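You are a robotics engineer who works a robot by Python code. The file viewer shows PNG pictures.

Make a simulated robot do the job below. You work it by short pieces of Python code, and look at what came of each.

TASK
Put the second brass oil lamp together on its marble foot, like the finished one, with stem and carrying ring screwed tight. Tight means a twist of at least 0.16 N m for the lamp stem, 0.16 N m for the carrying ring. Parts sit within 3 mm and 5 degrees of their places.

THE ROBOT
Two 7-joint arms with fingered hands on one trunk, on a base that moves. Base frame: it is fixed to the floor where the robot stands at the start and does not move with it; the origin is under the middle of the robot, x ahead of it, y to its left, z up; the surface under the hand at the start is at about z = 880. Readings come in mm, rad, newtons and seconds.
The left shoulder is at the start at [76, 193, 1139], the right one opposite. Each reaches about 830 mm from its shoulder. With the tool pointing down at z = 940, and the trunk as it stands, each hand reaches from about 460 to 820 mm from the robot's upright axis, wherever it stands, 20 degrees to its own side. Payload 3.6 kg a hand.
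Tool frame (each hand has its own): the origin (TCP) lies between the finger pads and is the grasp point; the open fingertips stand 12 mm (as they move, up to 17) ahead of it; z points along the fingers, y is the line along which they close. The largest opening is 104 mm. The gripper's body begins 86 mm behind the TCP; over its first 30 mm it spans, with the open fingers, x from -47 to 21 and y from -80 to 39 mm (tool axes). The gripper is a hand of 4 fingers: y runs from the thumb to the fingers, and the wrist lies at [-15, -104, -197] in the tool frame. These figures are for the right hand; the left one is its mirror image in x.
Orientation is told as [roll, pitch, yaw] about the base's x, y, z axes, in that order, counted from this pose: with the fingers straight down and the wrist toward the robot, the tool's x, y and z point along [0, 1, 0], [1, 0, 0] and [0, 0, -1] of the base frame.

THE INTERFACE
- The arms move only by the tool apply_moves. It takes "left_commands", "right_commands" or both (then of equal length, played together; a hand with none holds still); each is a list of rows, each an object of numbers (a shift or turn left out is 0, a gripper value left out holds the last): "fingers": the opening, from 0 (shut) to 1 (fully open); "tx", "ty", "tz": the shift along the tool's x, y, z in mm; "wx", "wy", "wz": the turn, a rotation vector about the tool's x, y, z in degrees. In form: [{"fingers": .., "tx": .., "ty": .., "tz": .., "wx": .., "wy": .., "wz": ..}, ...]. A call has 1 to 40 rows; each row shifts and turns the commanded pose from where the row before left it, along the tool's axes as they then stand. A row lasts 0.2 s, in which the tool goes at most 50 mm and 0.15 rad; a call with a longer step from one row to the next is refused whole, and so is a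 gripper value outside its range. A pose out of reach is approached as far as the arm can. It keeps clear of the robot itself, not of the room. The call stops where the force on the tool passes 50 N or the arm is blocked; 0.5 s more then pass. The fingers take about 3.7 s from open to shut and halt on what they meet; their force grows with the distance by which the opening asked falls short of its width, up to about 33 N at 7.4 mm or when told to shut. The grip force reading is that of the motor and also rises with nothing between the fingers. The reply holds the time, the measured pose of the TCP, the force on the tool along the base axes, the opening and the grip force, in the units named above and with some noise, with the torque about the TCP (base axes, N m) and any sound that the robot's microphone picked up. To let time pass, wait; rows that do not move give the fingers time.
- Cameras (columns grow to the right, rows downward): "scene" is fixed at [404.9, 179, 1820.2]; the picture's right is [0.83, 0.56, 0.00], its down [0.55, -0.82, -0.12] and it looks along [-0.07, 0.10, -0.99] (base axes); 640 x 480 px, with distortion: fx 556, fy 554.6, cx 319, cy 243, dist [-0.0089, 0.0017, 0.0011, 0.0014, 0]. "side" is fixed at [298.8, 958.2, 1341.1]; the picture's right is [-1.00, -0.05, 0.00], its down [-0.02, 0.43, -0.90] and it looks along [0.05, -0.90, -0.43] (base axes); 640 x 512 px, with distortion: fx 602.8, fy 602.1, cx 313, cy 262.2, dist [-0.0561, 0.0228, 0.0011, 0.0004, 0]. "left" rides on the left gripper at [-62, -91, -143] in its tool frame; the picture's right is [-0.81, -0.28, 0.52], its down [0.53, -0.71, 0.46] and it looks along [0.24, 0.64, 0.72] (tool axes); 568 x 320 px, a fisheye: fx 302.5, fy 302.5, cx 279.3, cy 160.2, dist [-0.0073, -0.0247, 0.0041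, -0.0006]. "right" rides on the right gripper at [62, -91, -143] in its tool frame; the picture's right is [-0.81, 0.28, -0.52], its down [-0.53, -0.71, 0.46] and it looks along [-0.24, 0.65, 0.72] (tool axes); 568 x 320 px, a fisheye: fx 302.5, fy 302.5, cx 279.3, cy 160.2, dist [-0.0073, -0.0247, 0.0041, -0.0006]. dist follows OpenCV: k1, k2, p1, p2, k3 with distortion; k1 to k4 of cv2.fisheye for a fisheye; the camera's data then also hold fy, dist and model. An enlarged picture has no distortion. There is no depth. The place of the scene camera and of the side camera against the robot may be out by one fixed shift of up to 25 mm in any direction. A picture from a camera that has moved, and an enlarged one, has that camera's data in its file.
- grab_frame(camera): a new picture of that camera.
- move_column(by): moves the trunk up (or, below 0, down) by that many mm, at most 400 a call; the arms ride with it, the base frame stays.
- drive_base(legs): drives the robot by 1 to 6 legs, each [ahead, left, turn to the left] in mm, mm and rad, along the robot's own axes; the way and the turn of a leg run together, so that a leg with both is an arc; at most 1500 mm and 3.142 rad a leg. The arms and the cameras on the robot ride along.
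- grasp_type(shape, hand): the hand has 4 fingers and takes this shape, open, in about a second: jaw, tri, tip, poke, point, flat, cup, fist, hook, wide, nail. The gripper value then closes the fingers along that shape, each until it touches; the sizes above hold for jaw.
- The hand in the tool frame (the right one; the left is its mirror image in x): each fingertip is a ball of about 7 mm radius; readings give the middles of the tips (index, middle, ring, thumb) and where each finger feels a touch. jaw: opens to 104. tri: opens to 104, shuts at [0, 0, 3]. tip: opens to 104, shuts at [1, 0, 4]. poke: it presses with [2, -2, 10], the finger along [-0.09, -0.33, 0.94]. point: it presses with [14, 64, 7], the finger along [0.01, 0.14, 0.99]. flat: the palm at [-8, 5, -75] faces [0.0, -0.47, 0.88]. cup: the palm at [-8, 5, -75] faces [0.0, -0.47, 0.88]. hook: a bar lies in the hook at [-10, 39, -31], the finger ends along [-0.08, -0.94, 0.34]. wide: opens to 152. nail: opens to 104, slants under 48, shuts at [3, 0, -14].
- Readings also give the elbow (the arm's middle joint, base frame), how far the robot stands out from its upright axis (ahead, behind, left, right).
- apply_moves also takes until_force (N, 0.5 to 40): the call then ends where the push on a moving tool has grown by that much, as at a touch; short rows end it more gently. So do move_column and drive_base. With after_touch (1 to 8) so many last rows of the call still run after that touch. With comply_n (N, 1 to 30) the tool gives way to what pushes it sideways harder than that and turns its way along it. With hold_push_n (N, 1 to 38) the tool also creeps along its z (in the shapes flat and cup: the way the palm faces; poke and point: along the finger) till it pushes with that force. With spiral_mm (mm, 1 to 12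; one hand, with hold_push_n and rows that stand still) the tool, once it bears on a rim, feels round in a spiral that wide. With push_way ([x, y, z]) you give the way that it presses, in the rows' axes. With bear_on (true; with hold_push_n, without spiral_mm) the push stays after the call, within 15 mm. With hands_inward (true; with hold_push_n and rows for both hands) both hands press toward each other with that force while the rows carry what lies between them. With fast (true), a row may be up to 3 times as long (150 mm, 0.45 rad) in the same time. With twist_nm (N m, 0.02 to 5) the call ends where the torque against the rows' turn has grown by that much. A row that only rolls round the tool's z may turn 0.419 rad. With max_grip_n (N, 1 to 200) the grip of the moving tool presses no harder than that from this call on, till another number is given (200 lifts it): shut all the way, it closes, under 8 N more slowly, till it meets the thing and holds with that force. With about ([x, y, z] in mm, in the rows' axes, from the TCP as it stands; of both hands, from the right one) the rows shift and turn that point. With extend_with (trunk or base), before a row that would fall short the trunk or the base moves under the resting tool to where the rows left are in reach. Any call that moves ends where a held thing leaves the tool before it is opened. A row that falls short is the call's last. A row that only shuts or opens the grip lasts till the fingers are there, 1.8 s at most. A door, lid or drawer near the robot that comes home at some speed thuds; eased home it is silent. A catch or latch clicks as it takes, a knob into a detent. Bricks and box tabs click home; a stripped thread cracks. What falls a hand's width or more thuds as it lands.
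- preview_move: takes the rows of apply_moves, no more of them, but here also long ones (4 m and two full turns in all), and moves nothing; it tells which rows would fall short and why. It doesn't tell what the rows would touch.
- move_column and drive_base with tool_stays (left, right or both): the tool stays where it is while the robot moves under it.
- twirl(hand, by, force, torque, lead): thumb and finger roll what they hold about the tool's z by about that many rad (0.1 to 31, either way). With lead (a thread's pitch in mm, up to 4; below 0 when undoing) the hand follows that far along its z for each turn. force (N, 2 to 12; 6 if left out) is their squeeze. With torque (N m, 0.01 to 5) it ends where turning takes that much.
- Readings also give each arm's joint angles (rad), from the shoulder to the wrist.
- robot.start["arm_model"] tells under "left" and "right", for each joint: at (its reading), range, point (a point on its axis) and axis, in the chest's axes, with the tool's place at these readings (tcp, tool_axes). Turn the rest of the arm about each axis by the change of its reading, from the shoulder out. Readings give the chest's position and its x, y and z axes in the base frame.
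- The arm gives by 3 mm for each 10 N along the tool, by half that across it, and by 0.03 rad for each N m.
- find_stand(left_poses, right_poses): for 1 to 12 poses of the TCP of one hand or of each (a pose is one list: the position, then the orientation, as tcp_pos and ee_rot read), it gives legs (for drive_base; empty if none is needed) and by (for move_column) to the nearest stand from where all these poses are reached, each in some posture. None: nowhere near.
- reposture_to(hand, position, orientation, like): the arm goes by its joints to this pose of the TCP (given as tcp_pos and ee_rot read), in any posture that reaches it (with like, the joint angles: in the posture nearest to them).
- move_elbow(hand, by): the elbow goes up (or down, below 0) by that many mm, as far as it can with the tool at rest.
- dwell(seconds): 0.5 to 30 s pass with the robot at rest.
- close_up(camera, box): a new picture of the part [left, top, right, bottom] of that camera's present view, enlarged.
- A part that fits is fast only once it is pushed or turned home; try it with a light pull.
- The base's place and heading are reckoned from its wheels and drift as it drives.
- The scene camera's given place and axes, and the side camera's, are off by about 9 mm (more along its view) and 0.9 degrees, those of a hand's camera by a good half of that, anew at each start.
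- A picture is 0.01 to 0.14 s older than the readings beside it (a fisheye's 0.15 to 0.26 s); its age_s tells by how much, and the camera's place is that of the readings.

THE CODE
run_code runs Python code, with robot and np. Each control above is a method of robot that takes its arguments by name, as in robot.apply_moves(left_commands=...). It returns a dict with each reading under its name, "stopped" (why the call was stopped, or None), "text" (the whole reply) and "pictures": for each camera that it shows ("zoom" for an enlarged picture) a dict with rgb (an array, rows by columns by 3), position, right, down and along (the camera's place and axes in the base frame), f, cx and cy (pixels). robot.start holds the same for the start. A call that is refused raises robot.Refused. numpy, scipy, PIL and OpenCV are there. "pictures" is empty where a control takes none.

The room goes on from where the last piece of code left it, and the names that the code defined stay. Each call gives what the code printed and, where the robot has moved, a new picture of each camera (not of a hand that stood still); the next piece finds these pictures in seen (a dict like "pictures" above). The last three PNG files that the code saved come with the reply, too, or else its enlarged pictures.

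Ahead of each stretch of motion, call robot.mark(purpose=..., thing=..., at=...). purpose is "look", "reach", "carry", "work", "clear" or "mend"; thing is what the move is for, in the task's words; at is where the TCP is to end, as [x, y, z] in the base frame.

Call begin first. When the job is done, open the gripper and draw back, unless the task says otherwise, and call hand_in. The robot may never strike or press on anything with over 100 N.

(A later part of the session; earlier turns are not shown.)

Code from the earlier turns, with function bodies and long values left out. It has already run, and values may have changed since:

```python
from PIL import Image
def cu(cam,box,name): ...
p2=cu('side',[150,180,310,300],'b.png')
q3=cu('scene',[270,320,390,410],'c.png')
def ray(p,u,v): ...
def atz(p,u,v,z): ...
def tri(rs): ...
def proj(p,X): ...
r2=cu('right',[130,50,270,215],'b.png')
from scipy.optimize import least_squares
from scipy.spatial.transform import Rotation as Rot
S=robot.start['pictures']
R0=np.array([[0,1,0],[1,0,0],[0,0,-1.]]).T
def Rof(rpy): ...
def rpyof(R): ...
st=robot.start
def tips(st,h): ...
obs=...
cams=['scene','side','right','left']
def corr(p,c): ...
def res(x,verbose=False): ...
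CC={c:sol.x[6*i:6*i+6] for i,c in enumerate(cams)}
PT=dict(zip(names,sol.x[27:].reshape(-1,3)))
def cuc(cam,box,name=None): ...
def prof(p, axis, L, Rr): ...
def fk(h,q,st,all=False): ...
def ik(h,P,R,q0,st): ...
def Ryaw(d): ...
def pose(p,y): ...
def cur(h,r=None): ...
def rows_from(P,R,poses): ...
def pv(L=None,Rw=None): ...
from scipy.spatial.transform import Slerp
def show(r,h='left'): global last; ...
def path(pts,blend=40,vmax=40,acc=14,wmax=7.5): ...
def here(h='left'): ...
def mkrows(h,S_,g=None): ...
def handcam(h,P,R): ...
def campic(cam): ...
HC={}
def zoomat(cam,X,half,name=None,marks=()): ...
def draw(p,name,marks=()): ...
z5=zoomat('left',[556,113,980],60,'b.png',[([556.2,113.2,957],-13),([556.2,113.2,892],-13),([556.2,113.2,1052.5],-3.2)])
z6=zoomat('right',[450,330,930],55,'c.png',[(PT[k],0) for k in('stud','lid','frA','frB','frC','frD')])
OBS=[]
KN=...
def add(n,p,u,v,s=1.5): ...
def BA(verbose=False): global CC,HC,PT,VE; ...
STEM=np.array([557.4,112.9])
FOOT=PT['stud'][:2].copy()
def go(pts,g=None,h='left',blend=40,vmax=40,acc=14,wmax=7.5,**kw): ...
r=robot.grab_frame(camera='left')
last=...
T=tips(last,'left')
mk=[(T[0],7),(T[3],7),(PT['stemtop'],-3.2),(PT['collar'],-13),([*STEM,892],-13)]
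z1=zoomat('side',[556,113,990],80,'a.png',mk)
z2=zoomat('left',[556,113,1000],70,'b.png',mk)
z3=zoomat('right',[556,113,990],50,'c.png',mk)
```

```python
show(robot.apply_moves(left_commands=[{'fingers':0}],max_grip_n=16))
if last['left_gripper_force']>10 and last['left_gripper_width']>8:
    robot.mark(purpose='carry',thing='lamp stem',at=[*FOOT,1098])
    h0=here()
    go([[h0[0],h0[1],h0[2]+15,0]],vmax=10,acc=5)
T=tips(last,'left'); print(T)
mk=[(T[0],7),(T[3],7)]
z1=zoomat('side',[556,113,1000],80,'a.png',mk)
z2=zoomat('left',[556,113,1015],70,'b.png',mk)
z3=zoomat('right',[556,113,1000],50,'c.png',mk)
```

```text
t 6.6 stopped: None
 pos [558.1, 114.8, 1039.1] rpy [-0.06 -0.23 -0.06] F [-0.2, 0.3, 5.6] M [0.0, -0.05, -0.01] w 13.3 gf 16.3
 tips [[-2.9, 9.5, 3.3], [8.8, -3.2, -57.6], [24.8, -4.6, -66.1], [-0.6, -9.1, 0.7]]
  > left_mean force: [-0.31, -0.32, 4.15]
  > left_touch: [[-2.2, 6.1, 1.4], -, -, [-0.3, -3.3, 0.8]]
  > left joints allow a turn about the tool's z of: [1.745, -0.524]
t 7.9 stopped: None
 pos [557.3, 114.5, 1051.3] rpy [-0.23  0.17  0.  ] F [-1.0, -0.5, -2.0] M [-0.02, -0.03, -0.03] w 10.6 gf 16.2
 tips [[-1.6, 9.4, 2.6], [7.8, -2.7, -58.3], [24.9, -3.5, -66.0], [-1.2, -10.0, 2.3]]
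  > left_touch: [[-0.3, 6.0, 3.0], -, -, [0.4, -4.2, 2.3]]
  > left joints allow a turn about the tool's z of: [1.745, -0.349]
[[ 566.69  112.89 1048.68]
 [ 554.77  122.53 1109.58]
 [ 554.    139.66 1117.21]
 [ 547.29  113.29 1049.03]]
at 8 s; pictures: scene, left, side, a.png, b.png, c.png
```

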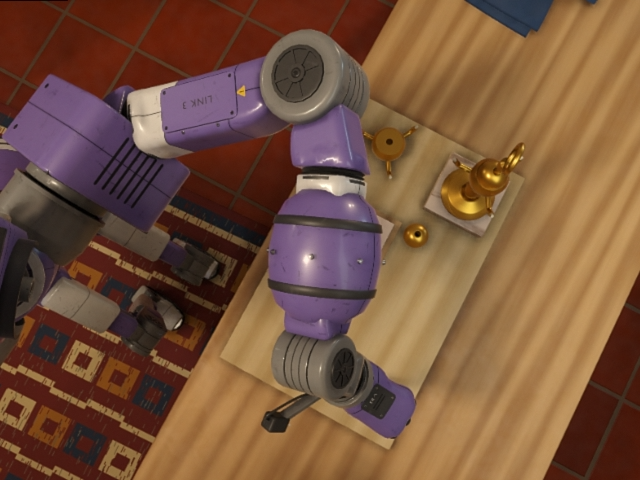

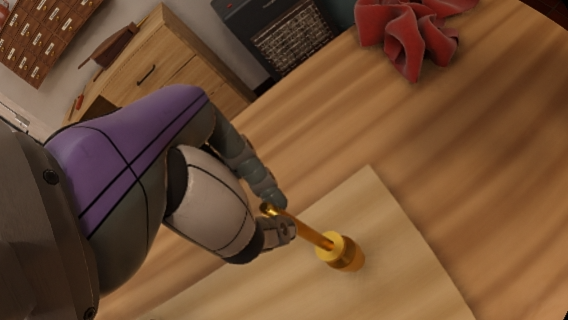

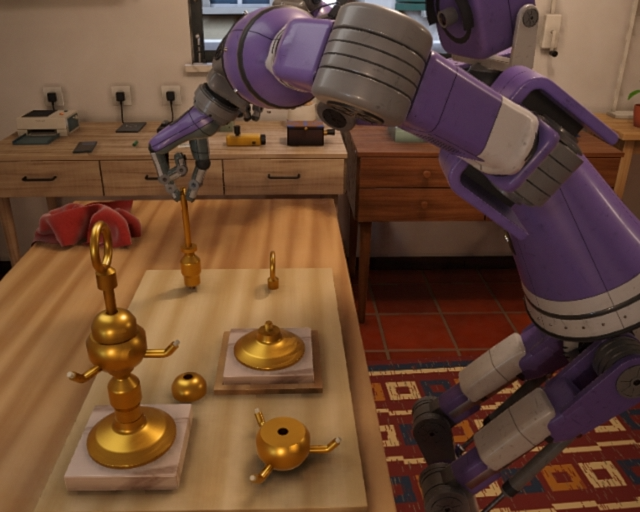

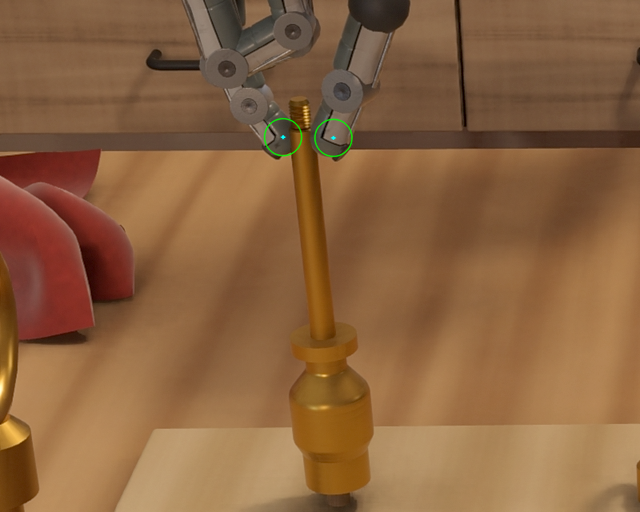

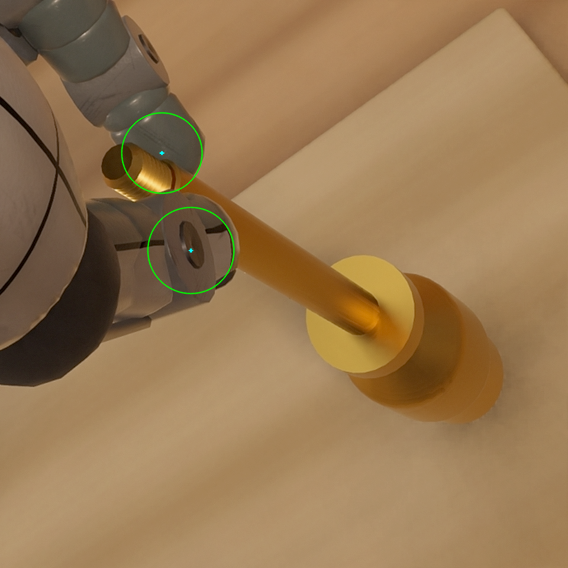

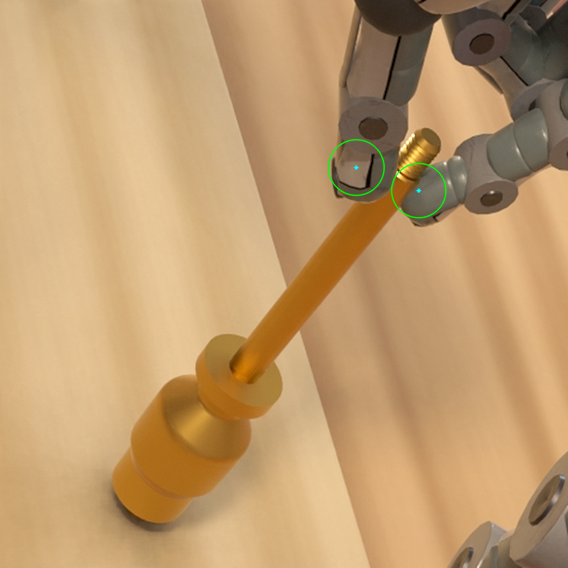

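```python
h0=here()
go([[h0[0],h0[1],1130,0],[FOOT[0]-0.5,FOOT[1]+0.8,1130,0],[FOOT[0]-0.5,FOOT[1]+0.8,1109,0]],blend=[50,18],vmax=30,acc=7)
T=tips(last,'left'); print(T)
mk=[(T[0],7),(T[3],7),(PT['stud'],-4)]
z1=zoomat('side',[*FOOT,1035],110,'a.png',mk)
z2=zoomat('left',[*FOOT,1050],80,'b.png',mk)
z3=zoomat('right',[*FOOT,970],30,'c.png',mk)
```

```text
t 10.6 stopped: stopped in row 12 (left hand): the held thing left the tool; the commanded pose is now the measured one
 pos [426.1, 286.7, 1129.7] rpy [-0.11 -0.11 -0.06] F [-0.7, 0.7, -0.9] M [-0.04, -0.03, -0.01] w 0.2 gf 0.6
 tips [[-0.9, 7.0, 4.3], [8.0, -4.0, -48.5], [25.4, -7.6, -56.3], [0.6, -6.5, 3.2]]
  > left joints allow a turn about the tool's z of: [2.967, -2.269]
  > stopped in row 12 (left hand): the held thing left the tool; the commanded pose is now the measured one
[[ 433.11  285.78 1125.42]
 [ 422.01  294.8  1178.18]
 [ 418.41  312.22 1185.93]
 [ 419.61  287.3  1126.49]]
at 11 s; pictures: scene, left, side, a.png, b.png, c.png
```

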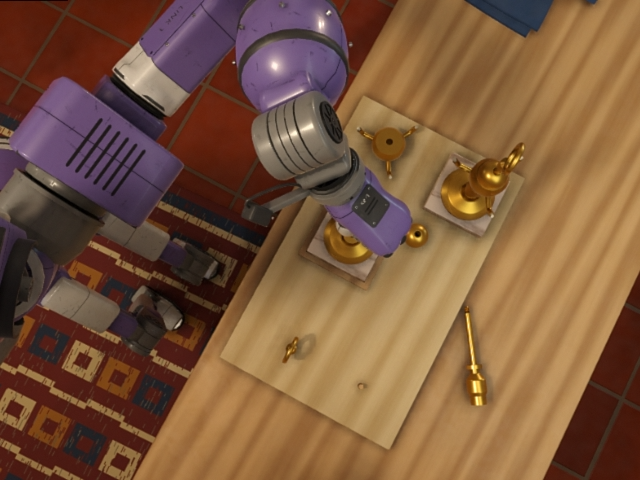

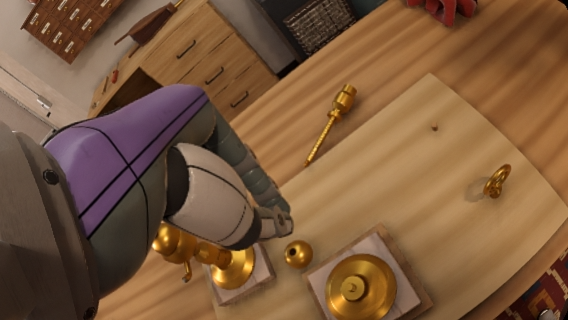

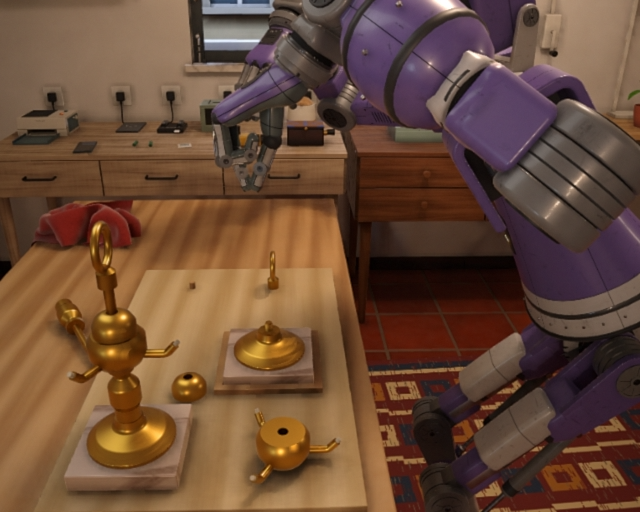

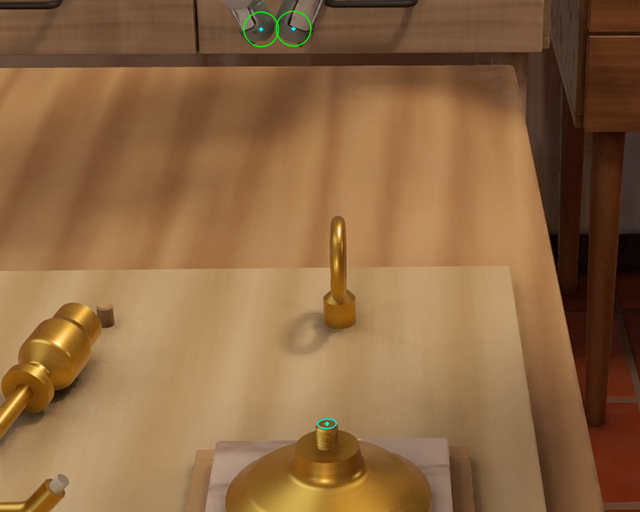

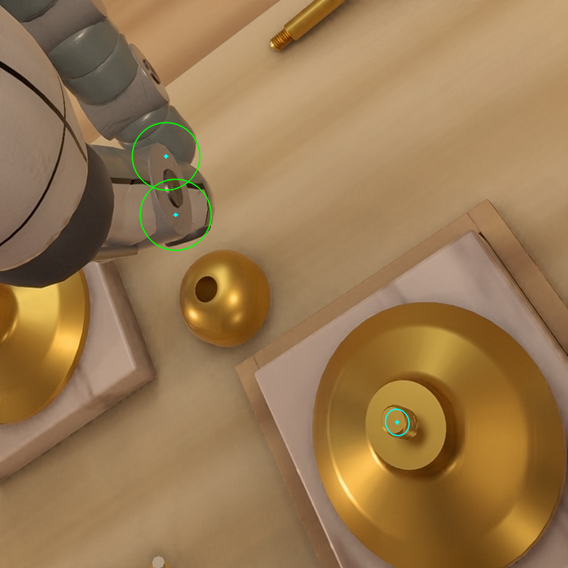

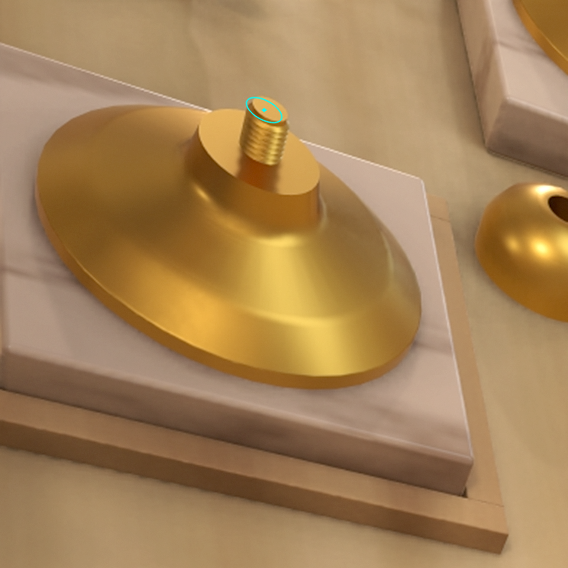

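```python
import time
robot.mark(purpose='mend',thing='lamp stem',at=list(map(float,here()[:3])))
ims=[]
for i in range(4):
    ims.append(robot.grab_frame(camera='scene')['pictures']['scene']['rgb'][180:,340:]); time.sleep(0.7)
Image.fromarray(np.hstack(ims)).save('a.png')
```

```text
at 14 s; pictures: a.png
```

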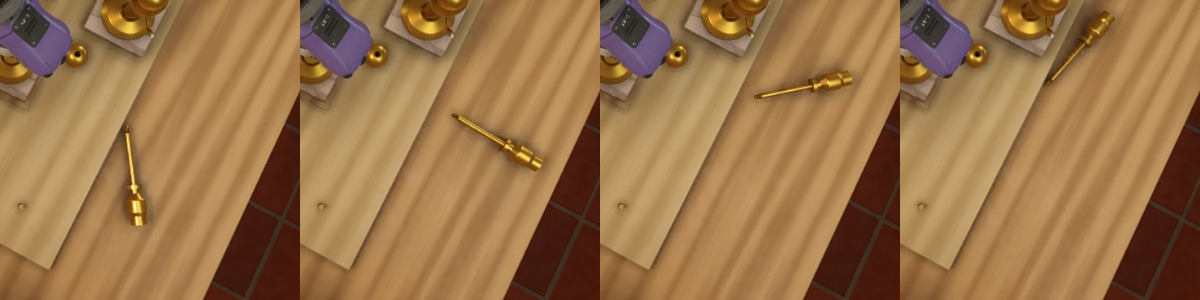

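```python
ims=[]
for i in range(4):
    ims.append(robot.grab_frame(camera='scene')['pictures']['scene']['rgb'][80:420,340:]); time.sleep(0.6)
Image.fromarray(np.hstack(ims)).save('a.png')
```

```text
at 14 s; pictures: a.png
```

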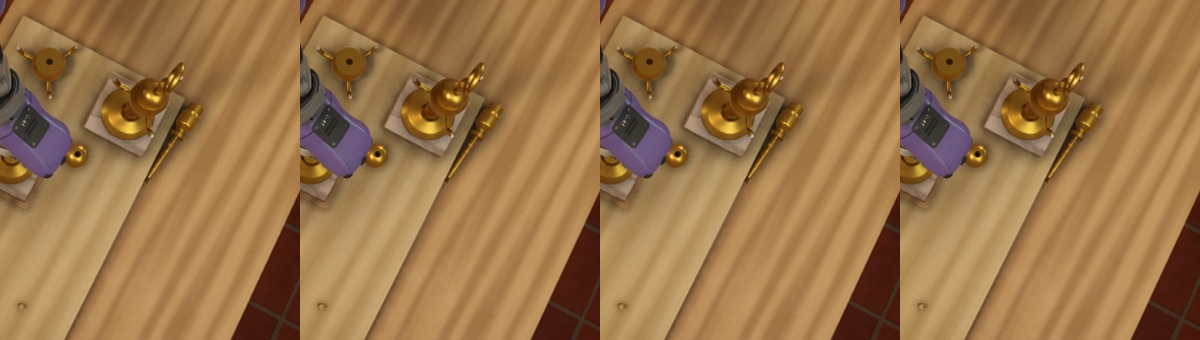

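```python
y1=zoomat('scene',[610,480,900],75,'a.png',[(PT['bdB'],0)])
y2=zoomat('side',[620,480,900],90,'b.png',[(PT['bdB'],0)])
y3=zoomat('right',[620,430,900],40,'c.png')
```

```text
at 14 s; pictures: a.png, b.png, c.png
```

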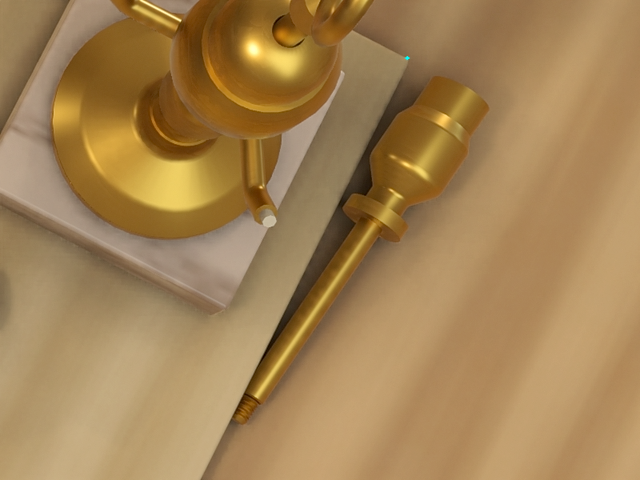

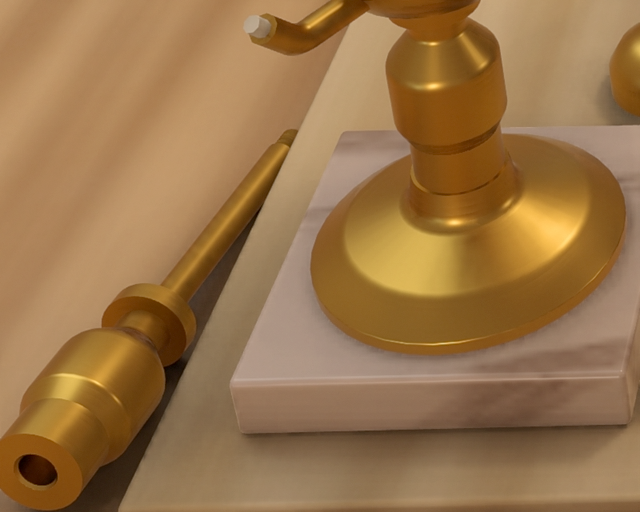

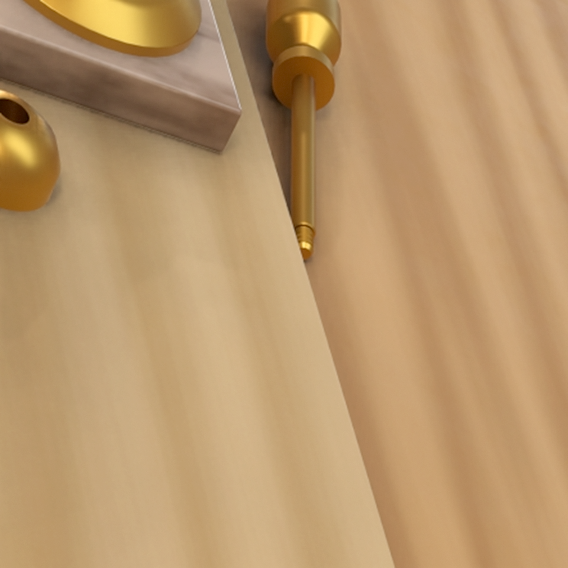

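```python
SB,e=tri([ray(y1,462,88),ray(y2,36,469)]);print('bottom',SB,e)
ST,e=tri([ray(y1,239,421),ray(y2,291,135),ray(y3,300,255)]);print('tip',ST,e,np.linalg.norm(ST-SB))
SC,e=tri([ray(y1,372,222),ray(y3,298,80)]);print('collar',SC,e)
ax=(ST-SB)/np.linalg.norm(ST-SB);print(ax)
print('marble corners',atz(y1,219,313,910),atz(y1,345,72,910),tri([ray(y1,345,72),ray(y2,231,382)]))
sc=corr(S['scene'],CC['scene'])
print('table far edge',atz(sc,640,272,880),atz(sc,544,480,880),'near edge',atz(sc,374,40,880),atz(sc,137,480,880))
print('blue thing',atz(sc,530,35,890),atz(sc,465,0,890))
print(last['text'])
```

```text
bottom [625.34 564.37 903.19] [0.4074854544770216, 0.407485454476985]
tip [625.76 402.98 884.87] [1.2668615373372762, 0.23327043142314818, 1.099366821798263] 162.4309016834572
collar [628.89 497.61 897.04] [4.670557534545967, 4.67055753454612]
[ 0.   -0.99 -0.11]
marble corners [590.11 429.64 910.  ] [580.94 540.76 910.  ] (array([580.66, 539.77, 912.71]), [0.18794821500535971, 0.18794821500566544])
table far edge [857.47 541.02 880.  ] [896.69 151.64 880.  ] near edge [244.02 639.25 880.  ] [ 336.3  -220.65  880.  ]
blue thing [474.04 799.74 890.  ] [341.08 791.28 890.  ]
time_s: 10.6
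left_tcp_pos: [426.1, 286.7, 1129.7]
left_ee_rot: [-0.002, -0.002, -0.001]
left_ft_force: [-0.7, 0.7, -0.9]
left_moment: [-0.04, -0.03, -0.01]
left_gripper_width: 0.2
left_gripper_force: 0.6
left_shape: tip
left_fingertips: [[-0.9, 7.0, 4.3], [8.0, -4.0, -48.5], [25.4, -7.6, -56.3], [0.6, -6.5, 3.2]]
left_joint angles: [-0.086, 1.784, 1.234, 2.187, 1.606, -1.506, 0.819]
left_elbow: [137.6, 489.7, 1209.2]
right_tcp_pos: [448.1, -127.4, 1130.4]
right_ee_rot: [-0.001, 0.002, 1.034]
right_ft_force: [-0.7, -1.2, -0.7]
right_moment: [-0.01, -0.01, 0.01]
right_gripper_width: 103.7
right_gripper_force: 0.1
right_shape: jaw
right_fingertips: [[6.1, 58.1, 2.9], [-11.2, 58.9, 4.1], [-28.3, 58.5, -0.2], [0.0, -59.1, 1.8]]
right_joint angles: [1.829, 0.679, -0.49, 1.957, -1.534, 1.848, -3.014]
right_elbow: [323.1, -378.2, 1096.2]
left joints allow a turn about the tool's z of: [2.967, -2.269]
trunk travel left (down, up): [-373.0, 163.0]
robot x, y, heading: [-0.3, -2.3, -0.002]
stands out: [515.0, 267.0, 561.0, 455.0]
chest position: [58.0, 0.8, 1149.9]
chest axes: [[0.8641, -0.0002, -0.5033], [0.0, 1.0, -0.0004], [0.5033, 0.0003, 0.8641]]
stopped in row 12 (left hand): the held thing left the tool; the commanded pose is now the measured one
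at 14 s; pictures: none, as the robot has not moved
```

```python
def seg(a,b,ra,rb,n):
    a,b=np.array(a,float),np.array(b,float)
    return [np.r_[a+(b-a)*t,ra+(rb-ra)*t] for t in np.linspace(0,1,n)]
# left-hand tool frame
BODY=np.array(seg([15,-104,-197],[15,-66,-148],36,32,3)+seg([0,-50,-122],[-5,25,-82],27,17,4)+seg([25,-50,-122],[28,25,-82],24,17,4)+seg([0,-35,-95],[0,-42,-60],20,13,3)+seg([-62,-91,-143],[-66,-101,-155],16,16,2)+seg([-62,-101,-155],[0,-70,-150],8,8,4))
def armspheres(h,q,s_):
    P_,R_,pts=fk(h,q,s_,True)
    B=BODY.copy()
    if h=='right': B[:,0]*=-1
    out=[np.r_[P_+R_@b[:3],b[3]] for b in B]
    a,w=pts[4],pts[5]; d=(w-a)/np.linalg.norm(w-a)
    out+=seg(w-d*45,w-d*90,38,58,3)+seg(w-d*110,w-d*160,60,56,3)+seg(w-d*190,pts[3],45,52,4)+seg(pts[3],pts[1],50,50,6)
    return np.array(out)
sp=armspheres('left',last['left_joint angles'],last)
mk=[(s[:3],s[3]) for s in sp]
z1=zoomat('side',[330,320,1260],150,'a.png',mk)
z2=zoomat('scene',[330,320,1280],150,'b.png',mk)
z3=zoomat('side',[380,300,1230],90,'c.png')
```

```text
at 14 s; pictures: a.png, b.png, c.png
```

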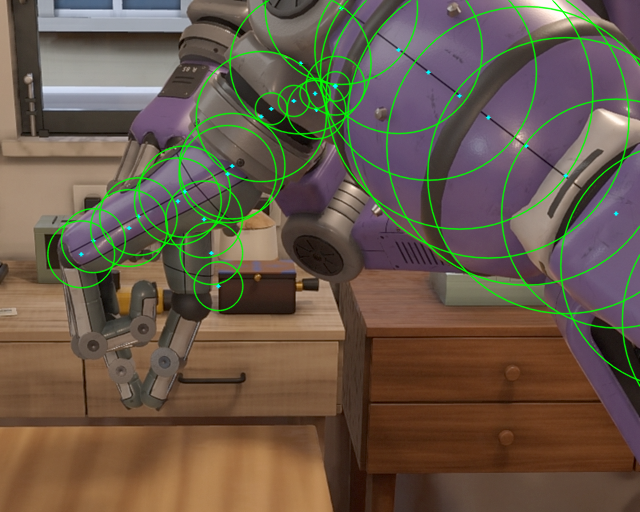

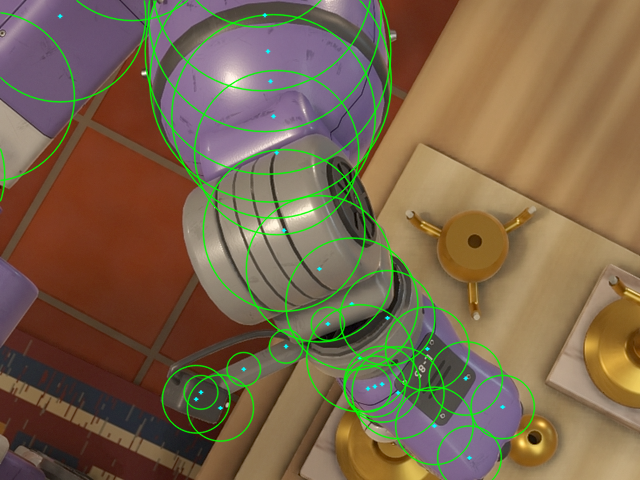

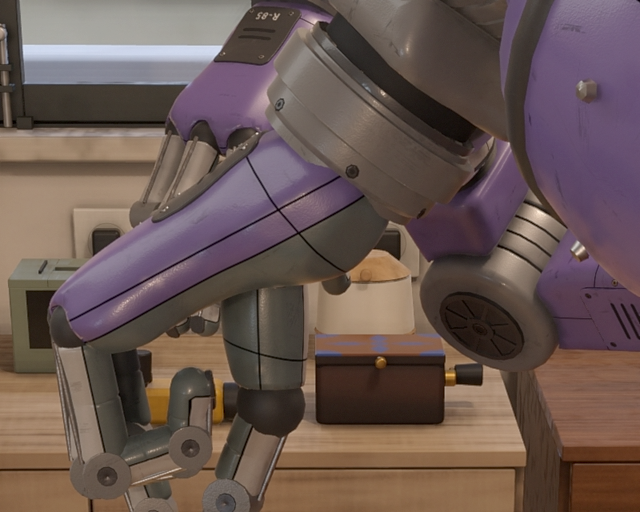

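```python
BODY[0,3]=50; BODY[1,3]=40
def fing(half=30,ring=True):
    o=[]
    for x in([-6,11,28] if ring else [-6,11]):
        o+=seg([x,35,-78],[x,half+20,-30],9,9,4)+seg([x,half+12,-10],[x,half,3],8,7,2)
    return np.array(o+seg([0,-42,-55],[0,-half-8,-16],11,9,3)+[np.r_[0,-half,3,7]])
FL=np.array([531.3,481.2])
LAMP=seg([*FL,945],[*FL,1000],16,16,5)+[np.r_[FL,1024,30],np.r_[FL,1048,21],np.r_[FL,1080,6],np.r_[FL,1100,12],np.r_[FL,1133,24],np.r_[FL,895,46]]
for k in('fsp1','fsp2','fsp3'): LAMP+=[np.r_[PT[k],5]]+seg(np.r_[FL,1017],np.r_[FL+(PT[k][:2]-FL)*0.8,1017],5,5,6)
LAMP+=seg([577,536,908],[586,433,908],5,5,12)
LAMP=np.array(LAMP)
def clear(sp,O=None):
    O=LAMP if O is None else O
    D=np.linalg.norm(sp[:,None,:3]-O[None,:,:3],axis=2)-sp[:,None,3]-O[None,:,3]
    i,j=np.unravel_index(D.argmin(),D.shape); return D.min(),i,j
ax=np.array([0.003,-1,-0.113]);ax/=np.linalg.norm(ax)
G=SB+ax*29
def Rg(phi,th,sk=0):
    return (Rot.from_euler('z',sk,degrees=True)*Rot.from_euler('y',th,degrees=True)*Rot.from_euler('x',phi,degrees=True)).as_matrix()@R0
def place(B,P_,R_): return np.c_[P_+B[:,:3]@R_.T,B[:,3]]
print(G)
for phi in(-10,0,10,20,30,45,60):
    for th in(15,22,28):
        s=''
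        for sk in(-10,0,10,20):
            R_=Rg(phi,th,sk);P_=G-R_@[2,0,3]
            c,i,j=clear(place(BODY,P_,R_)); F=place(fing(24),P_,R_)
            s+=' | sk%3d c%4.0f (%2d,%2d) low %.0f'%(sk,c,i,j,(F[:,2]-F[:,3]).min())
        print(phi,th,s)
```

```text
[625.42 535.56 899.93]
-10 15  | sk-10 c  16 (15, 8) low 882 | sk  0 c  16 (15, 8) low 882 | sk 10 c  21 ( 3,25) low 882 | sk 20 c  15 ( 2,25) low 882
-10 22  | sk-10 c  33 (15, 9) low 880 | sk  0 c  36 (15, 9) low 880 | sk 10 c  37 ( 3,25) low 880 | sk 20 c  32 ( 2,25) low 880
-10 28  | sk-10 c  47 (15, 9) low 878 | sk  0 c  53 (15, 9) low 878 | sk 10 c  51 ( 3,25) low 878 | sk 20 c  47 ( 2,25) low 878
0 15  | sk-10 c   0 (14, 6) low 887 | sk  0 c   8 ( 0, 9) low 887 | sk 10 c   0 ( 0, 9) low 887 | sk 20 c  -6 ( 0, 9) low 887
0 22  | sk-10 c  21 (14, 6) low 884 | sk  0 c  25 ( 0, 9) low 884 | sk 10 c  21 ( 0, 9) low 884 | sk 20 c  18 ( 0, 9) low 884
0 28  | sk-10 c  38 (14, 6) low 882 | sk  0 c  44 ( 0, 9) low 882 | sk 10 c  42 ( 0, 9) low 882 | sk 20 c  40 ( 0, 9) low 882
10 15  | sk-10 c -13 ( 0, 9) low 885 | sk  0 c -17 ( 0, 9) low 885 | sk 10 c -17 ( 0, 9) low 885 | sk 20 c -14 ( 0, 9) low 885
10 22  | sk-10 c   5 ( 0, 9) low 883 | sk  0 c   6 ( 0, 9) low 883 | sk 10 c   8 ( 0, 9) low 883 | sk 20 c  12 ( 0, 9) low 883
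10 28  | sk-10 c  22 (14,18) low 880 | sk  0 c  28 ( 0, 9) low 880 | sk 10 c  31 ( 0, 9) low 880 | sk 20 c  35 ( 0, 9) low 880
20 15  | sk-10 c -33 ( 0, 9) low 884 | sk  0 c -26 ( 0, 9) low 884 | sk 10 c -15 ( 0, 9) low 884 | sk 20 c  -3 ( 0, 9) low 884
20 22  | sk-10 c -12 ( 0, 9) low 881 | sk  0 c  -2 ( 0, 9) low 881 | sk 10 c   8 ( 0, 9) low 881 | sk 20 c  18 ( 0, 9) low 881
20 28  | sk-10 c  -0 (14,18) low 879 | sk  0 c  17 (14,18) low 879 | sk 10 c  29 ( 0, 9) low 879 | sk 20 c  39 ( 0, 9) low 879
30 15  | sk-10 c -27 ( 0, 8) low 883 | sk  0 c -12 ( 0, 9) low 883 | sk 10 c   4 ( 0, 9) low 883 | sk 20 c  20 ( 0, 9) low 883
30 22  | sk-10 c -10 ( 0, 9) low 880 | sk  0 c   5 ( 0, 9) low 880 | sk 10 c  20 ( 0, 9) low 880 | sk 20 c  34 ( 0, 9) low 880
30 28  | sk-10 c  -1 (14,18) low 878 | sk  0 c  16 (14,18) low 878 | sk 10 c  36 (14,18) low 878 | sk 20 c  50 ( 0, 9) low 878
45 15  | sk-10 c -23 ( 1,18) low 881 | sk  0 c -18 ( 1,18) low 881 | sk 10 c  -1 ( 1,18) low 881 | sk 20 c  18 ( 1,18) low 881
45 22  | sk-10 c -17 ( 1,18) low 879 | sk  0 c  -3 ( 1,18) low 879 | sk 10 c  15 ( 1,18) low 879 | sk 20 c  33 ( 1,18) low 879
45 28  | sk-10 c  -5 ( 1,18) low 877 | sk  0 c  11 ( 1,18) low 877 | sk 10 c  29 ( 1,18) low 877 | sk 20 c  47 ( 1,18) low 877
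60 15  | sk-10 c  -8 ( 2,24) low 880 | sk  0 c   1 ( 1,18) low 880 | sk 10 c  16 ( 1,18) low 880 | sk 20 c  26 (13,39) low 880
60 22  | sk-10 c  -9 ( 1,18) low 878 | sk  0 c   3 ( 1,18) low 878 | sk 10 c  22 ( 1,18) low 878 | sk 20 c  32 (13,39) low 878
60 28  | sk-10 c  -7 ( 1,18) low 875 | sk  0 c   9 ( 1,18) low 875 | sk 10 c  29 ( 1,18) low 875 | sk 20 c  37 (13,39) low 875
at 14 s; pictures: none, as the robot has not moved
```

```python
def interp(poses,n=6):
    out=[]
    for (p0,r0),(p1,r1) in zip(poses[:-1],poses[1:]):
        sl=Slerp([0,1],Rot.from_matrix([r0,r1]))
        for t in np.linspace(0,1,n+1)[1:]: out.append((np.array(p0)+(np.array(p1)-p0)*t,sl(t).as_matrix()))
    return out
def sim(poses,h='left',s_=None,O=None,vb=False,half=10):
    s_=s_ or last
    q=np.array(s_[h+'_joint angles']);out=[]
    for p,r in poses:
        q,e=ik(h,p,r,q,s_); sp=armspheres(h,q,s_); c=clear(sp,O); cf=clear(place(fing(half),p,r),O)
        out.append((e,c[0],cf[0],(sp[:,2]-sp[:,3]).min()))
        if vb: print(np.round(p),'err %.1f'%e,'c %.0f (%d,%d)'%c,'cf %.0f'%cf[0],'low %.0f'%out[-1][3],q,np.round(fk(h,q,s_,True)[2][3]))
    return np.array(out),q
N=SB+ax*52
ball=N+[4,0,14.5]
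for phi,th,sk in[(45,20,20),(45,20,35),(45,20,50),(55,20,20),(55,20,35),(55,30,30),(35,20,50),(35,30,50)]:
    R_=Rg(phi,th,sk);P_=ball-R_@[-0.9,7,4]
    o,q=sim(interp([cur('left'),(P_+[20,-170,70],R_),(P_+[0,0,20],R_),(P_,R_)],4))
    print(phi,th,sk,'err %.1f minclear %.0f fing %.0f low %.0f end clear %.0f'%(o[:,0].max(),o[:,1].min(),o[:,2].min(),o[:,3].min(),o[-1,1]),clear(armspheres('left',q,last))[1:],q,np.round(fk('left',q,last,True)[2][[3,5]].ravel()))
```

```text
45 20 20 err 23.1 minclear 18 fing 25 low 943 end clear 22 (np.int64(23), np.int64(9)) [-1.12  2.47  1.55  0.75  0.83 -1.4   0.13] [ 337.  365. 1119.  625.  372. 1094.]
45 20 35 err 45.5 minclear 27 fing 27 low 947 end clear 30 (np.int64(23), np.int64(9)) [-1.12  2.57  1.57  0.56  0.82 -1.46  0.26] [ 352.  339. 1118.  639.  373. 1096.]
45 20 50 err 65.6 minclear 23 fing 29 low 953 end clear 26 (np.int64(23), np.int64(9)) [-1.11  2.57  1.57  0.54  0.84 -1.54  0.44] [ 352.  339. 1121.  638.  378. 1101.]
55 20 20 err 31.4 minclear 33 fing 25 low 932 end clear 33 (np.int64(22), np.int64(18)) [-1.15  2.49  1.53  0.8   0.69 -1.44  0.14] [ 339.  360. 1110.  626.  346. 1071.]
55 20 35 err 57.4 minclear 35 fing 27 low 937 end clear 35 (np.int64(22), np.int64(18)) [-1.15  2.57  1.55  0.64  0.7  -1.51  0.24] [ 351.  339. 1109.  638.  349. 1075.]
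55 30 30 err 60.9 minclear 34 fing 28 low 933 end clear 34 (np.int64(22), np.int64(18)) [-1.14  2.57  1.57  0.61  0.77 -1.5   0.03] [ 351.  339. 1112.  639.  358. 1084.]
35 20 50 err 49.0 minclear 9 fing 29 low 960 end clear 9 (np.int64(23), np.int64(9)) [-1.09  2.57  1.57  0.46  0.96 -1.49  0.47] [ 353.  339. 1128.  635.  402. 1116.]
35 30 50 err 60.8 minclear -2 fing 30 low 957 end clear -2 (np.int64(22), np.int64(9)) [-1.07  2.57  1.57  0.4   1.06 -1.51  0.35] [ 353.  339. 1132.  631.  418. 1125.]
at 14 s; pictures: none, as the robot has not moved
```

```python
sh=fk('left',last['left_joint angles'],last,True)[2][1]
PF={'tip':(np.array([-0.9,7,4]),fing(10)),'point':(np.array([-14,64,7.]),np.array(seg([-8,35,-78],[-14,63,0],9,7,7)+seg([11,35,-78],[11,30,-25],9,9,4)+seg([28,35,-78],[28,30,-25],9,9,4)+seg([0,-42,-55],[0,-15,-20],11,9,4)))}
for shape,(tp,F0) in PF.items():
    out=[]
    for phi in range(30,76,5):
        for th in range(-30,41,5):
            for sk in range(-10,81,5):
                R_=Rg(phi,th,sk);P_=ball-R_@tp
                B=place(BODY,P_,R_);F=place(F0,P_,R_)
                d=np.linalg.norm(B[0,:3]-sh); low=(B[:,2]-B[:,3]).min()
                if d<555 and low>915: out.append((min(clear(B)[0],clear(F,LAMP[:-12])[0]),phi,th,sk,d,low,*B[0,:3]))
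    out.sort(reverse=True); print(shape); print(np.array(out[:10]))
    for o_ in out[:3]:
        R_=Rg(*o_[1:4]);P_=ball-R_@tp
        o,q=sim(interp([cur('left'),(P_+[0,-120,70],R_),(P_+[0,0,20],R_),(P_,R_)],4))
        print(o_[1:4],'err %.1f minclear %.0f'%(o[:,0].max(),o[:,1].min()),clear(armspheres('left',q,last)),q)
```

```text
tip
[[  35.87   65.     25.     10.    551.86  916.81  602.24  329.74 1048.81]
 [  34.13   60.     15.     15.    547.58  928.29  597.49  332.14 1050.95]
 [  33.99   55.      5.     25.    554.54  938.53  605.14  329.74 1049.35]
 [  33.65   65.     25.      5.    537.54  916.81  586.4   332.81 1048.81]
 [  33.18   60.     20.     10.    544.83  925.76  594.11  337.78 1057.19]
 [  33.11   55.     10.     20.    551.01  936.99  600.9   336.78 1057.49]
 [  32.61   65.     20.     10.    541.32  919.35  590.7   327.71 1043.18]
 [  32.44   60.     10.     20.    551.81  930.57  602.23  326.   1043.66]
 [  31.77   50.      0.     30.    554.75  940.68  605.24  332.71 1053.23]
 [  30.83   55.     15.     15.    549.22  934.59  598.26  343.32 1064.52]]
(65, 25, 10) err 0.0 minclear 37 (np.float64(36.8800009054355), np.int64(13), np.int64(41)) [-1.01  2.43  1.14  1.03  0.8  -1.34  0.12]
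(60, 15, 15) err 0.0 minclear 33 (np.float64(34.95288372481858), np.int64(13), np.int64(41)) [-0.95  2.43  1.04  1.06  0.83 -1.32  0.38]
(55, 5, 25) err 0.0 minclear 33 (np.float64(33.98879562287693), np.int64(13), np.int64(42)) [-1.04  2.44  1.2   1.    0.72 -1.41  0.59]
point
[[  29.49   70.     20.     30.    551.99  944.74  612.4   292.93 1060.48]
 [  29.11   75.     20.     30.    551.86  938.    611.48  283.44 1045.25]
 [  26.81   30.    -15.     65.    549.65  934.22  609.68  288.29 1053.02]
 [  26.31   65.     20.     30.    552.11  951.2   612.41  303.5  1075.02]
 [  26.28   75.     25.     25.    542.72  940.09  602.56  291.   1056.09]
 [  25.63   55.     15.     35.    553.65  961.37  612.72  317.26 1091.3 ]
 [  25.59   35.    -10.     60.    551.15  942.4   611.58  295.16 1063.62]
 [  25.41   50.     10.     40.    552.69  964.75  611.62  318.04 1092.04]
 [  24.88   30.    -10.     65.    554.68  944.48  615.22  300.18 1070.94]
 [  24.85   75.     20.     25.    532.95  938.    591.57  285.88 1045.25]]
(70, 20, 30) err 15.9 minclear 19 (np.float64(31.50565031259775), np.int64(13), np.int64(24)) [-1.14  2.47  1.47  1.02  0.56 -1.76  0.22]
(75, 20, 30) err 21.1 minclear 24 (np.float64(36.734214587520846), np.int64(13), np.int64(24)) [-1.13  2.49  1.39  1.03  0.54 -1.77  0.21]
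(30, -15, 65) err 17.8 minclear 18 (np.float64(26.817613803009934), np.int64(9), np.int64(18)) [-1.07  2.48  1.3   1.04  0.77 -1.78  1.42]
at 14 s; pictures: none, as the robot has not moved
```

```python
def path6(poses,blend=40,vmax=40,acc=14,wmax=7.5):
    Rb=poses[len(poses)//2][1]; k=vmax/wmax
    pts=[np.r_[p,np.degrees(Rot.from_matrix(r@Rb.T).as_rotvec())] for p,r in poses]
    dense=[pts[0]]
    def line(a,b):
        for t in np.linspace(0,1,30)[1:]: dense.append(a+(b-a)*t)
    for i in range(1,len(pts)-1):
        a,b,c=pts[i-1],pts[i],pts[i+1]
        bl=blend[i-1] if hasattr(blend,'__len__') else blend
        la,lc=np.linalg.norm((b-a)[:3]),np.linalg.norm((c-b)[:3])
        s=b+(a-b)*min(bl/max(la,1e-6),0.5 if i>1 else 1);e=b+(c-b)*min(bl/max(lc,1e-6),0.5 if i<len(pts)-2 else 1)
        line(dense[-1],s)
        for t in np.linspace(0,1,20)[1:]: dense.append((1-t)**2*s+2*t*(1-t)*b+t*t*e)
    line(dense[-1],pts[-1]); D=np.array(dense); d=np.diff(D,axis=0)
    s=np.r_[0,np.cumsum(np.maximum(np.linalg.norm(d[:,:3],axis=1),np.linalg.norm(d[:,3:],axis=1)*k)+1e-9)]
    n=1
    while True:
        v=np.array([min(vmax,acc*(i+0.7),acc*(n-i-0.4)) for i in range(n)])
        if v.sum()>=s[-1]: break
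        n+=1
    c=np.cumsum(v)*s[-1]/v.sum()
    X=np.array([np.interp(c,s,D[:,j]) for j in range(6)]).T
    return [(x[:3],Rot.from_rotvec(np.radians(x[3:])).as_matrix()@Rb) for x in X]
def rows6(ps,g=None,h='left'):
    rows=rows_from(*cur(h),ps)
    if g is not None:
        for i,row in enumerate(rows): row['fingers']=float(g[0]+(g[1]-g[0])*(i+1)/len(rows)) if hasattr(g,'__len__') else float(g)
    return rows
def go6(poses,g=None,h='left',blend=40,vmax=40,acc=14,wmax=7.5,**kw):
    return show(robot.apply_moves(**{h+'_commands':rows6(path6([cur(h)]+list(poses),blend,vmax,acc,wmax),g,h)},**kw),h)
RD=Rg(60,12,10); N=SB+ax*50.5
PD=N+[0,0,2]-RD@[-0.9,0,3]
print(PD); F=place(fing(24,False),PD,RD); print(clear(F),(F[:,2]-F[:,3]).min())
ps=path6([cur('left'),(PD+[-5,-130,80],RD),(PD+[0,-22,24],RD)],blend=70,vmax=32,acc=10)
o,q=sim(ps+[(PD,RD)],vb=True,half=24)
t=pv(rows6(ps+[(PD,RD)]));print(t)
```

```text
[626.33 512.16 901.75]
(np.float64(6.634915315490044), np.int64(14), np.int64(37)) 883.2069250466097
[ 431.  289. 1126.] err 0.0 c 156 (10,9) cf 143 low 1090 [-0.1   1.8   1.22  2.18  1.58 -1.5   0.81] [ 141.  491. 1213.]
[ 443.  295. 1117.] err 0.0 c 148 (10,9) cf 134 low 1090 [-0.13  1.85  1.19  2.15  1.53 -1.5   0.8 ] [ 151.  486. 1221.]
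[ 463.  305. 1102.] err 0.0 c 136 (10,9) cf 123 low 1090 [-0.17  1.92  1.15  2.11  1.46 -1.5   0.78] [ 169.  478. 1232.]
[ 486.  316. 1084.] err 0.0 c 126 (10,9) cf 109 low 1090 [-0.23  2.01  1.1   2.05  1.37 -1.5   0.76] [ 192.  465. 1243.]
[ 509.  327. 1067.] err 0.0 c 122 (10,9) cf 84 low 1090 [-0.29  2.1   1.05  1.98  1.29 -1.5   0.74] [ 216.  450. 1251.]
[ 532.  338. 1049.] err 0.0 c 124 (10,9) cf 63 low 1090 [-0.36  2.19  1.    1.89  1.22 -1.5   0.72] [ 242.  432. 1256.]
[ 555.  350. 1032.] err 0.0 c 117 (10,18) cf 50 low 1071 [-0.42  2.29  0.95  1.79  1.15 -1.5   0.7 ] [ 268.  412. 1256.]
[ 578.  361. 1015.] err 0.0 c 107 (13,18) cf 49 low 1045 [-0.5   2.39  0.91  1.68  1.09 -1.49  0.68] [ 293.  390. 1250.]
[598. 377. 997.] err 0.0 c 92 (13,18) cf 55 low 1020 [-0.57  2.47  0.87  1.56  1.04 -1.48  0.64] [ 313.  371. 1239.]
[612. 397. 979.] err 0.0 c 77 (13,18) cf 54 low 996 [-0.64  2.51  0.83  1.45  0.99 -1.44  0.61] [ 326.  361. 1225.]
[621. 422. 962.] err 0.0 c 63 (13,18) cf 48 low 977 [-0.69  2.52  0.8   1.37  0.96 -1.39  0.59] [ 331.  359. 1212.]
[624. 449. 947.] err 0.0 c 53 (13,18) cf 34 low 961 [-0.73  2.49  0.78  1.32  0.93 -1.33  0.57] [ 330.  366. 1201.]
[625. 471. 936.] err 0.0 c 46 (7,18) cf 24 low 949 [-0.75  2.47  0.77  1.28  0.91 -1.27  0.56] [ 327.  372. 1193.]
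[626. 485. 928.] err 0.0 c 37 (7,18) cf 20 low 942 [-0.77  2.46  0.76  1.25  0.9  -1.24  0.55] [ 326.  376. 1188.]
[626. 490. 926.] err 0.0 c 34 (7,18) cf 18 low 939 [-0.78  2.45  0.76  1.24  0.9  -1.23  0.55] [ 325.  377. 1186.]
[626. 512. 902.] err 0.0 c 18 (13,41) cf 7 low 915 [-0.84  2.44  0.75  1.17  0.88 -1.15  0.55] [ 326.  379. 1170.]
every row is in reach
at 14 s; pictures: scene, side
```

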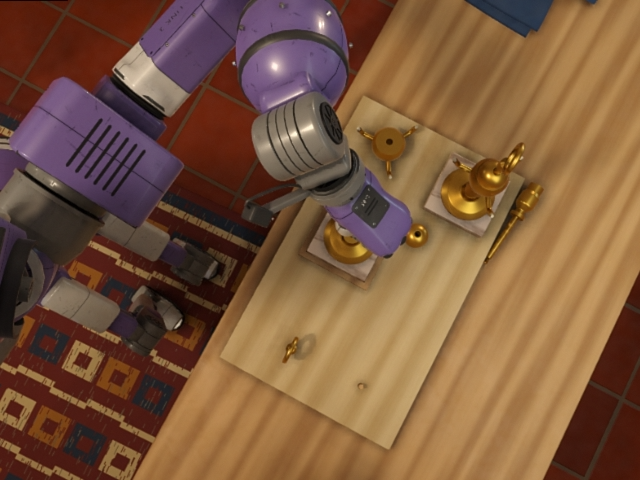

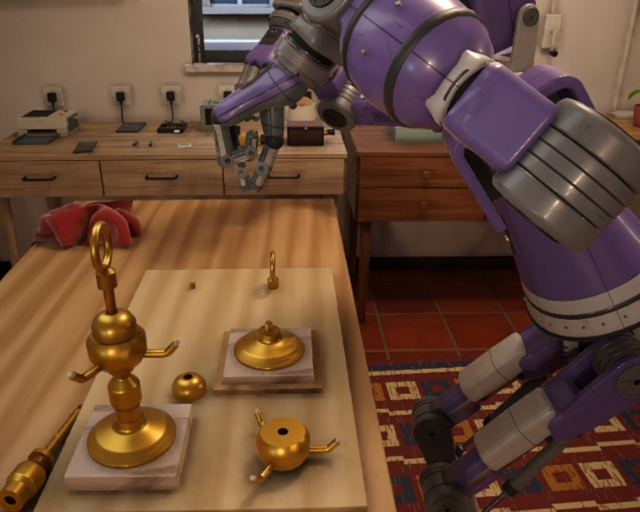

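```python
RD=Rg(55,11,13)
PD=N+[0,0,4]-RD@[-0.9,0,3]
F=place(fing(22,False),PD,RD); print(PD,clear(F),(F[:,2]-F[:,3]).min())
ps=path6([cur('left'),(PD+[-5,-135,80],RD),(PD+[0,-20,22],RD)],blend=70,vmax=32,acc=10)
o,q=sim(ps+[(PD,RD)],half=22); print(o[-4:],o.min(0),clear(armspheres('left',q,last)))
t=pv(rows6(ps+[(PD,RD)]));print(t)
if t.startswith('every') and o[:,1].min()>15:
    robot.mark(purpose='mend',thing='lamp stem',at=list(map(float,PD)))
    rows=rows6(ps,0.36)
    show(robot.apply_moves(left_commands=rows,max_grip_n=4))
    print(clear(armspheres('left',last['left_joint angles'],last)),last['left_elbow'])
    T=tips(last,'left'); mk=[(T[0],7),(T[3],7),(N,0)]
    y1=zoomat('scene',[610,470,940],75,'a.png',mk)
    y2=zoomat('side',[610,480,980],130,'b.png',mk)
    y3=zoomat('left',N,90,'c.png',mk)
```

```text
[626.38 512.41 903.93] (np.float64(10.148881319707115), np.int64(14), np.int64(37)) 886.2183013878129
[[  0.    41.96  24.67 956.  ]
 [  0.    33.03  20.47 948.95]
 [  0.    30.41  19.06 946.31]
 [  0.    24.67  10.15 924.31]] [  0.    24.67  10.15 924.31] (np.float64(24.66870338187732), np.int64(13), np.int64(41))
every row is in reach
t 17.0 stopped: None
 pos [624.7, 492.1, 925.6] rpy [55.   10.94 13.06] F [-0.7, 0.0, -0.3] M [-0.03, 0.03, -0.01] w 38.2 gf 0.0
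 tips [[-0.5, 27.1, 4.8], [9.1, -4.1, -47.1], [24.8, -7.0, -54.9], [-0.9, -27.4, 3.3]]
  > left joints allow a turn about the tool's z of: [0.873, -0.873]
(np.float64(29.243948625803583), np.int64(7), np.int64(18)) [318.6, 385.4, 1173.2]
at 17 s; pictures: scene, left, side, a.png, b.png, c.png
```

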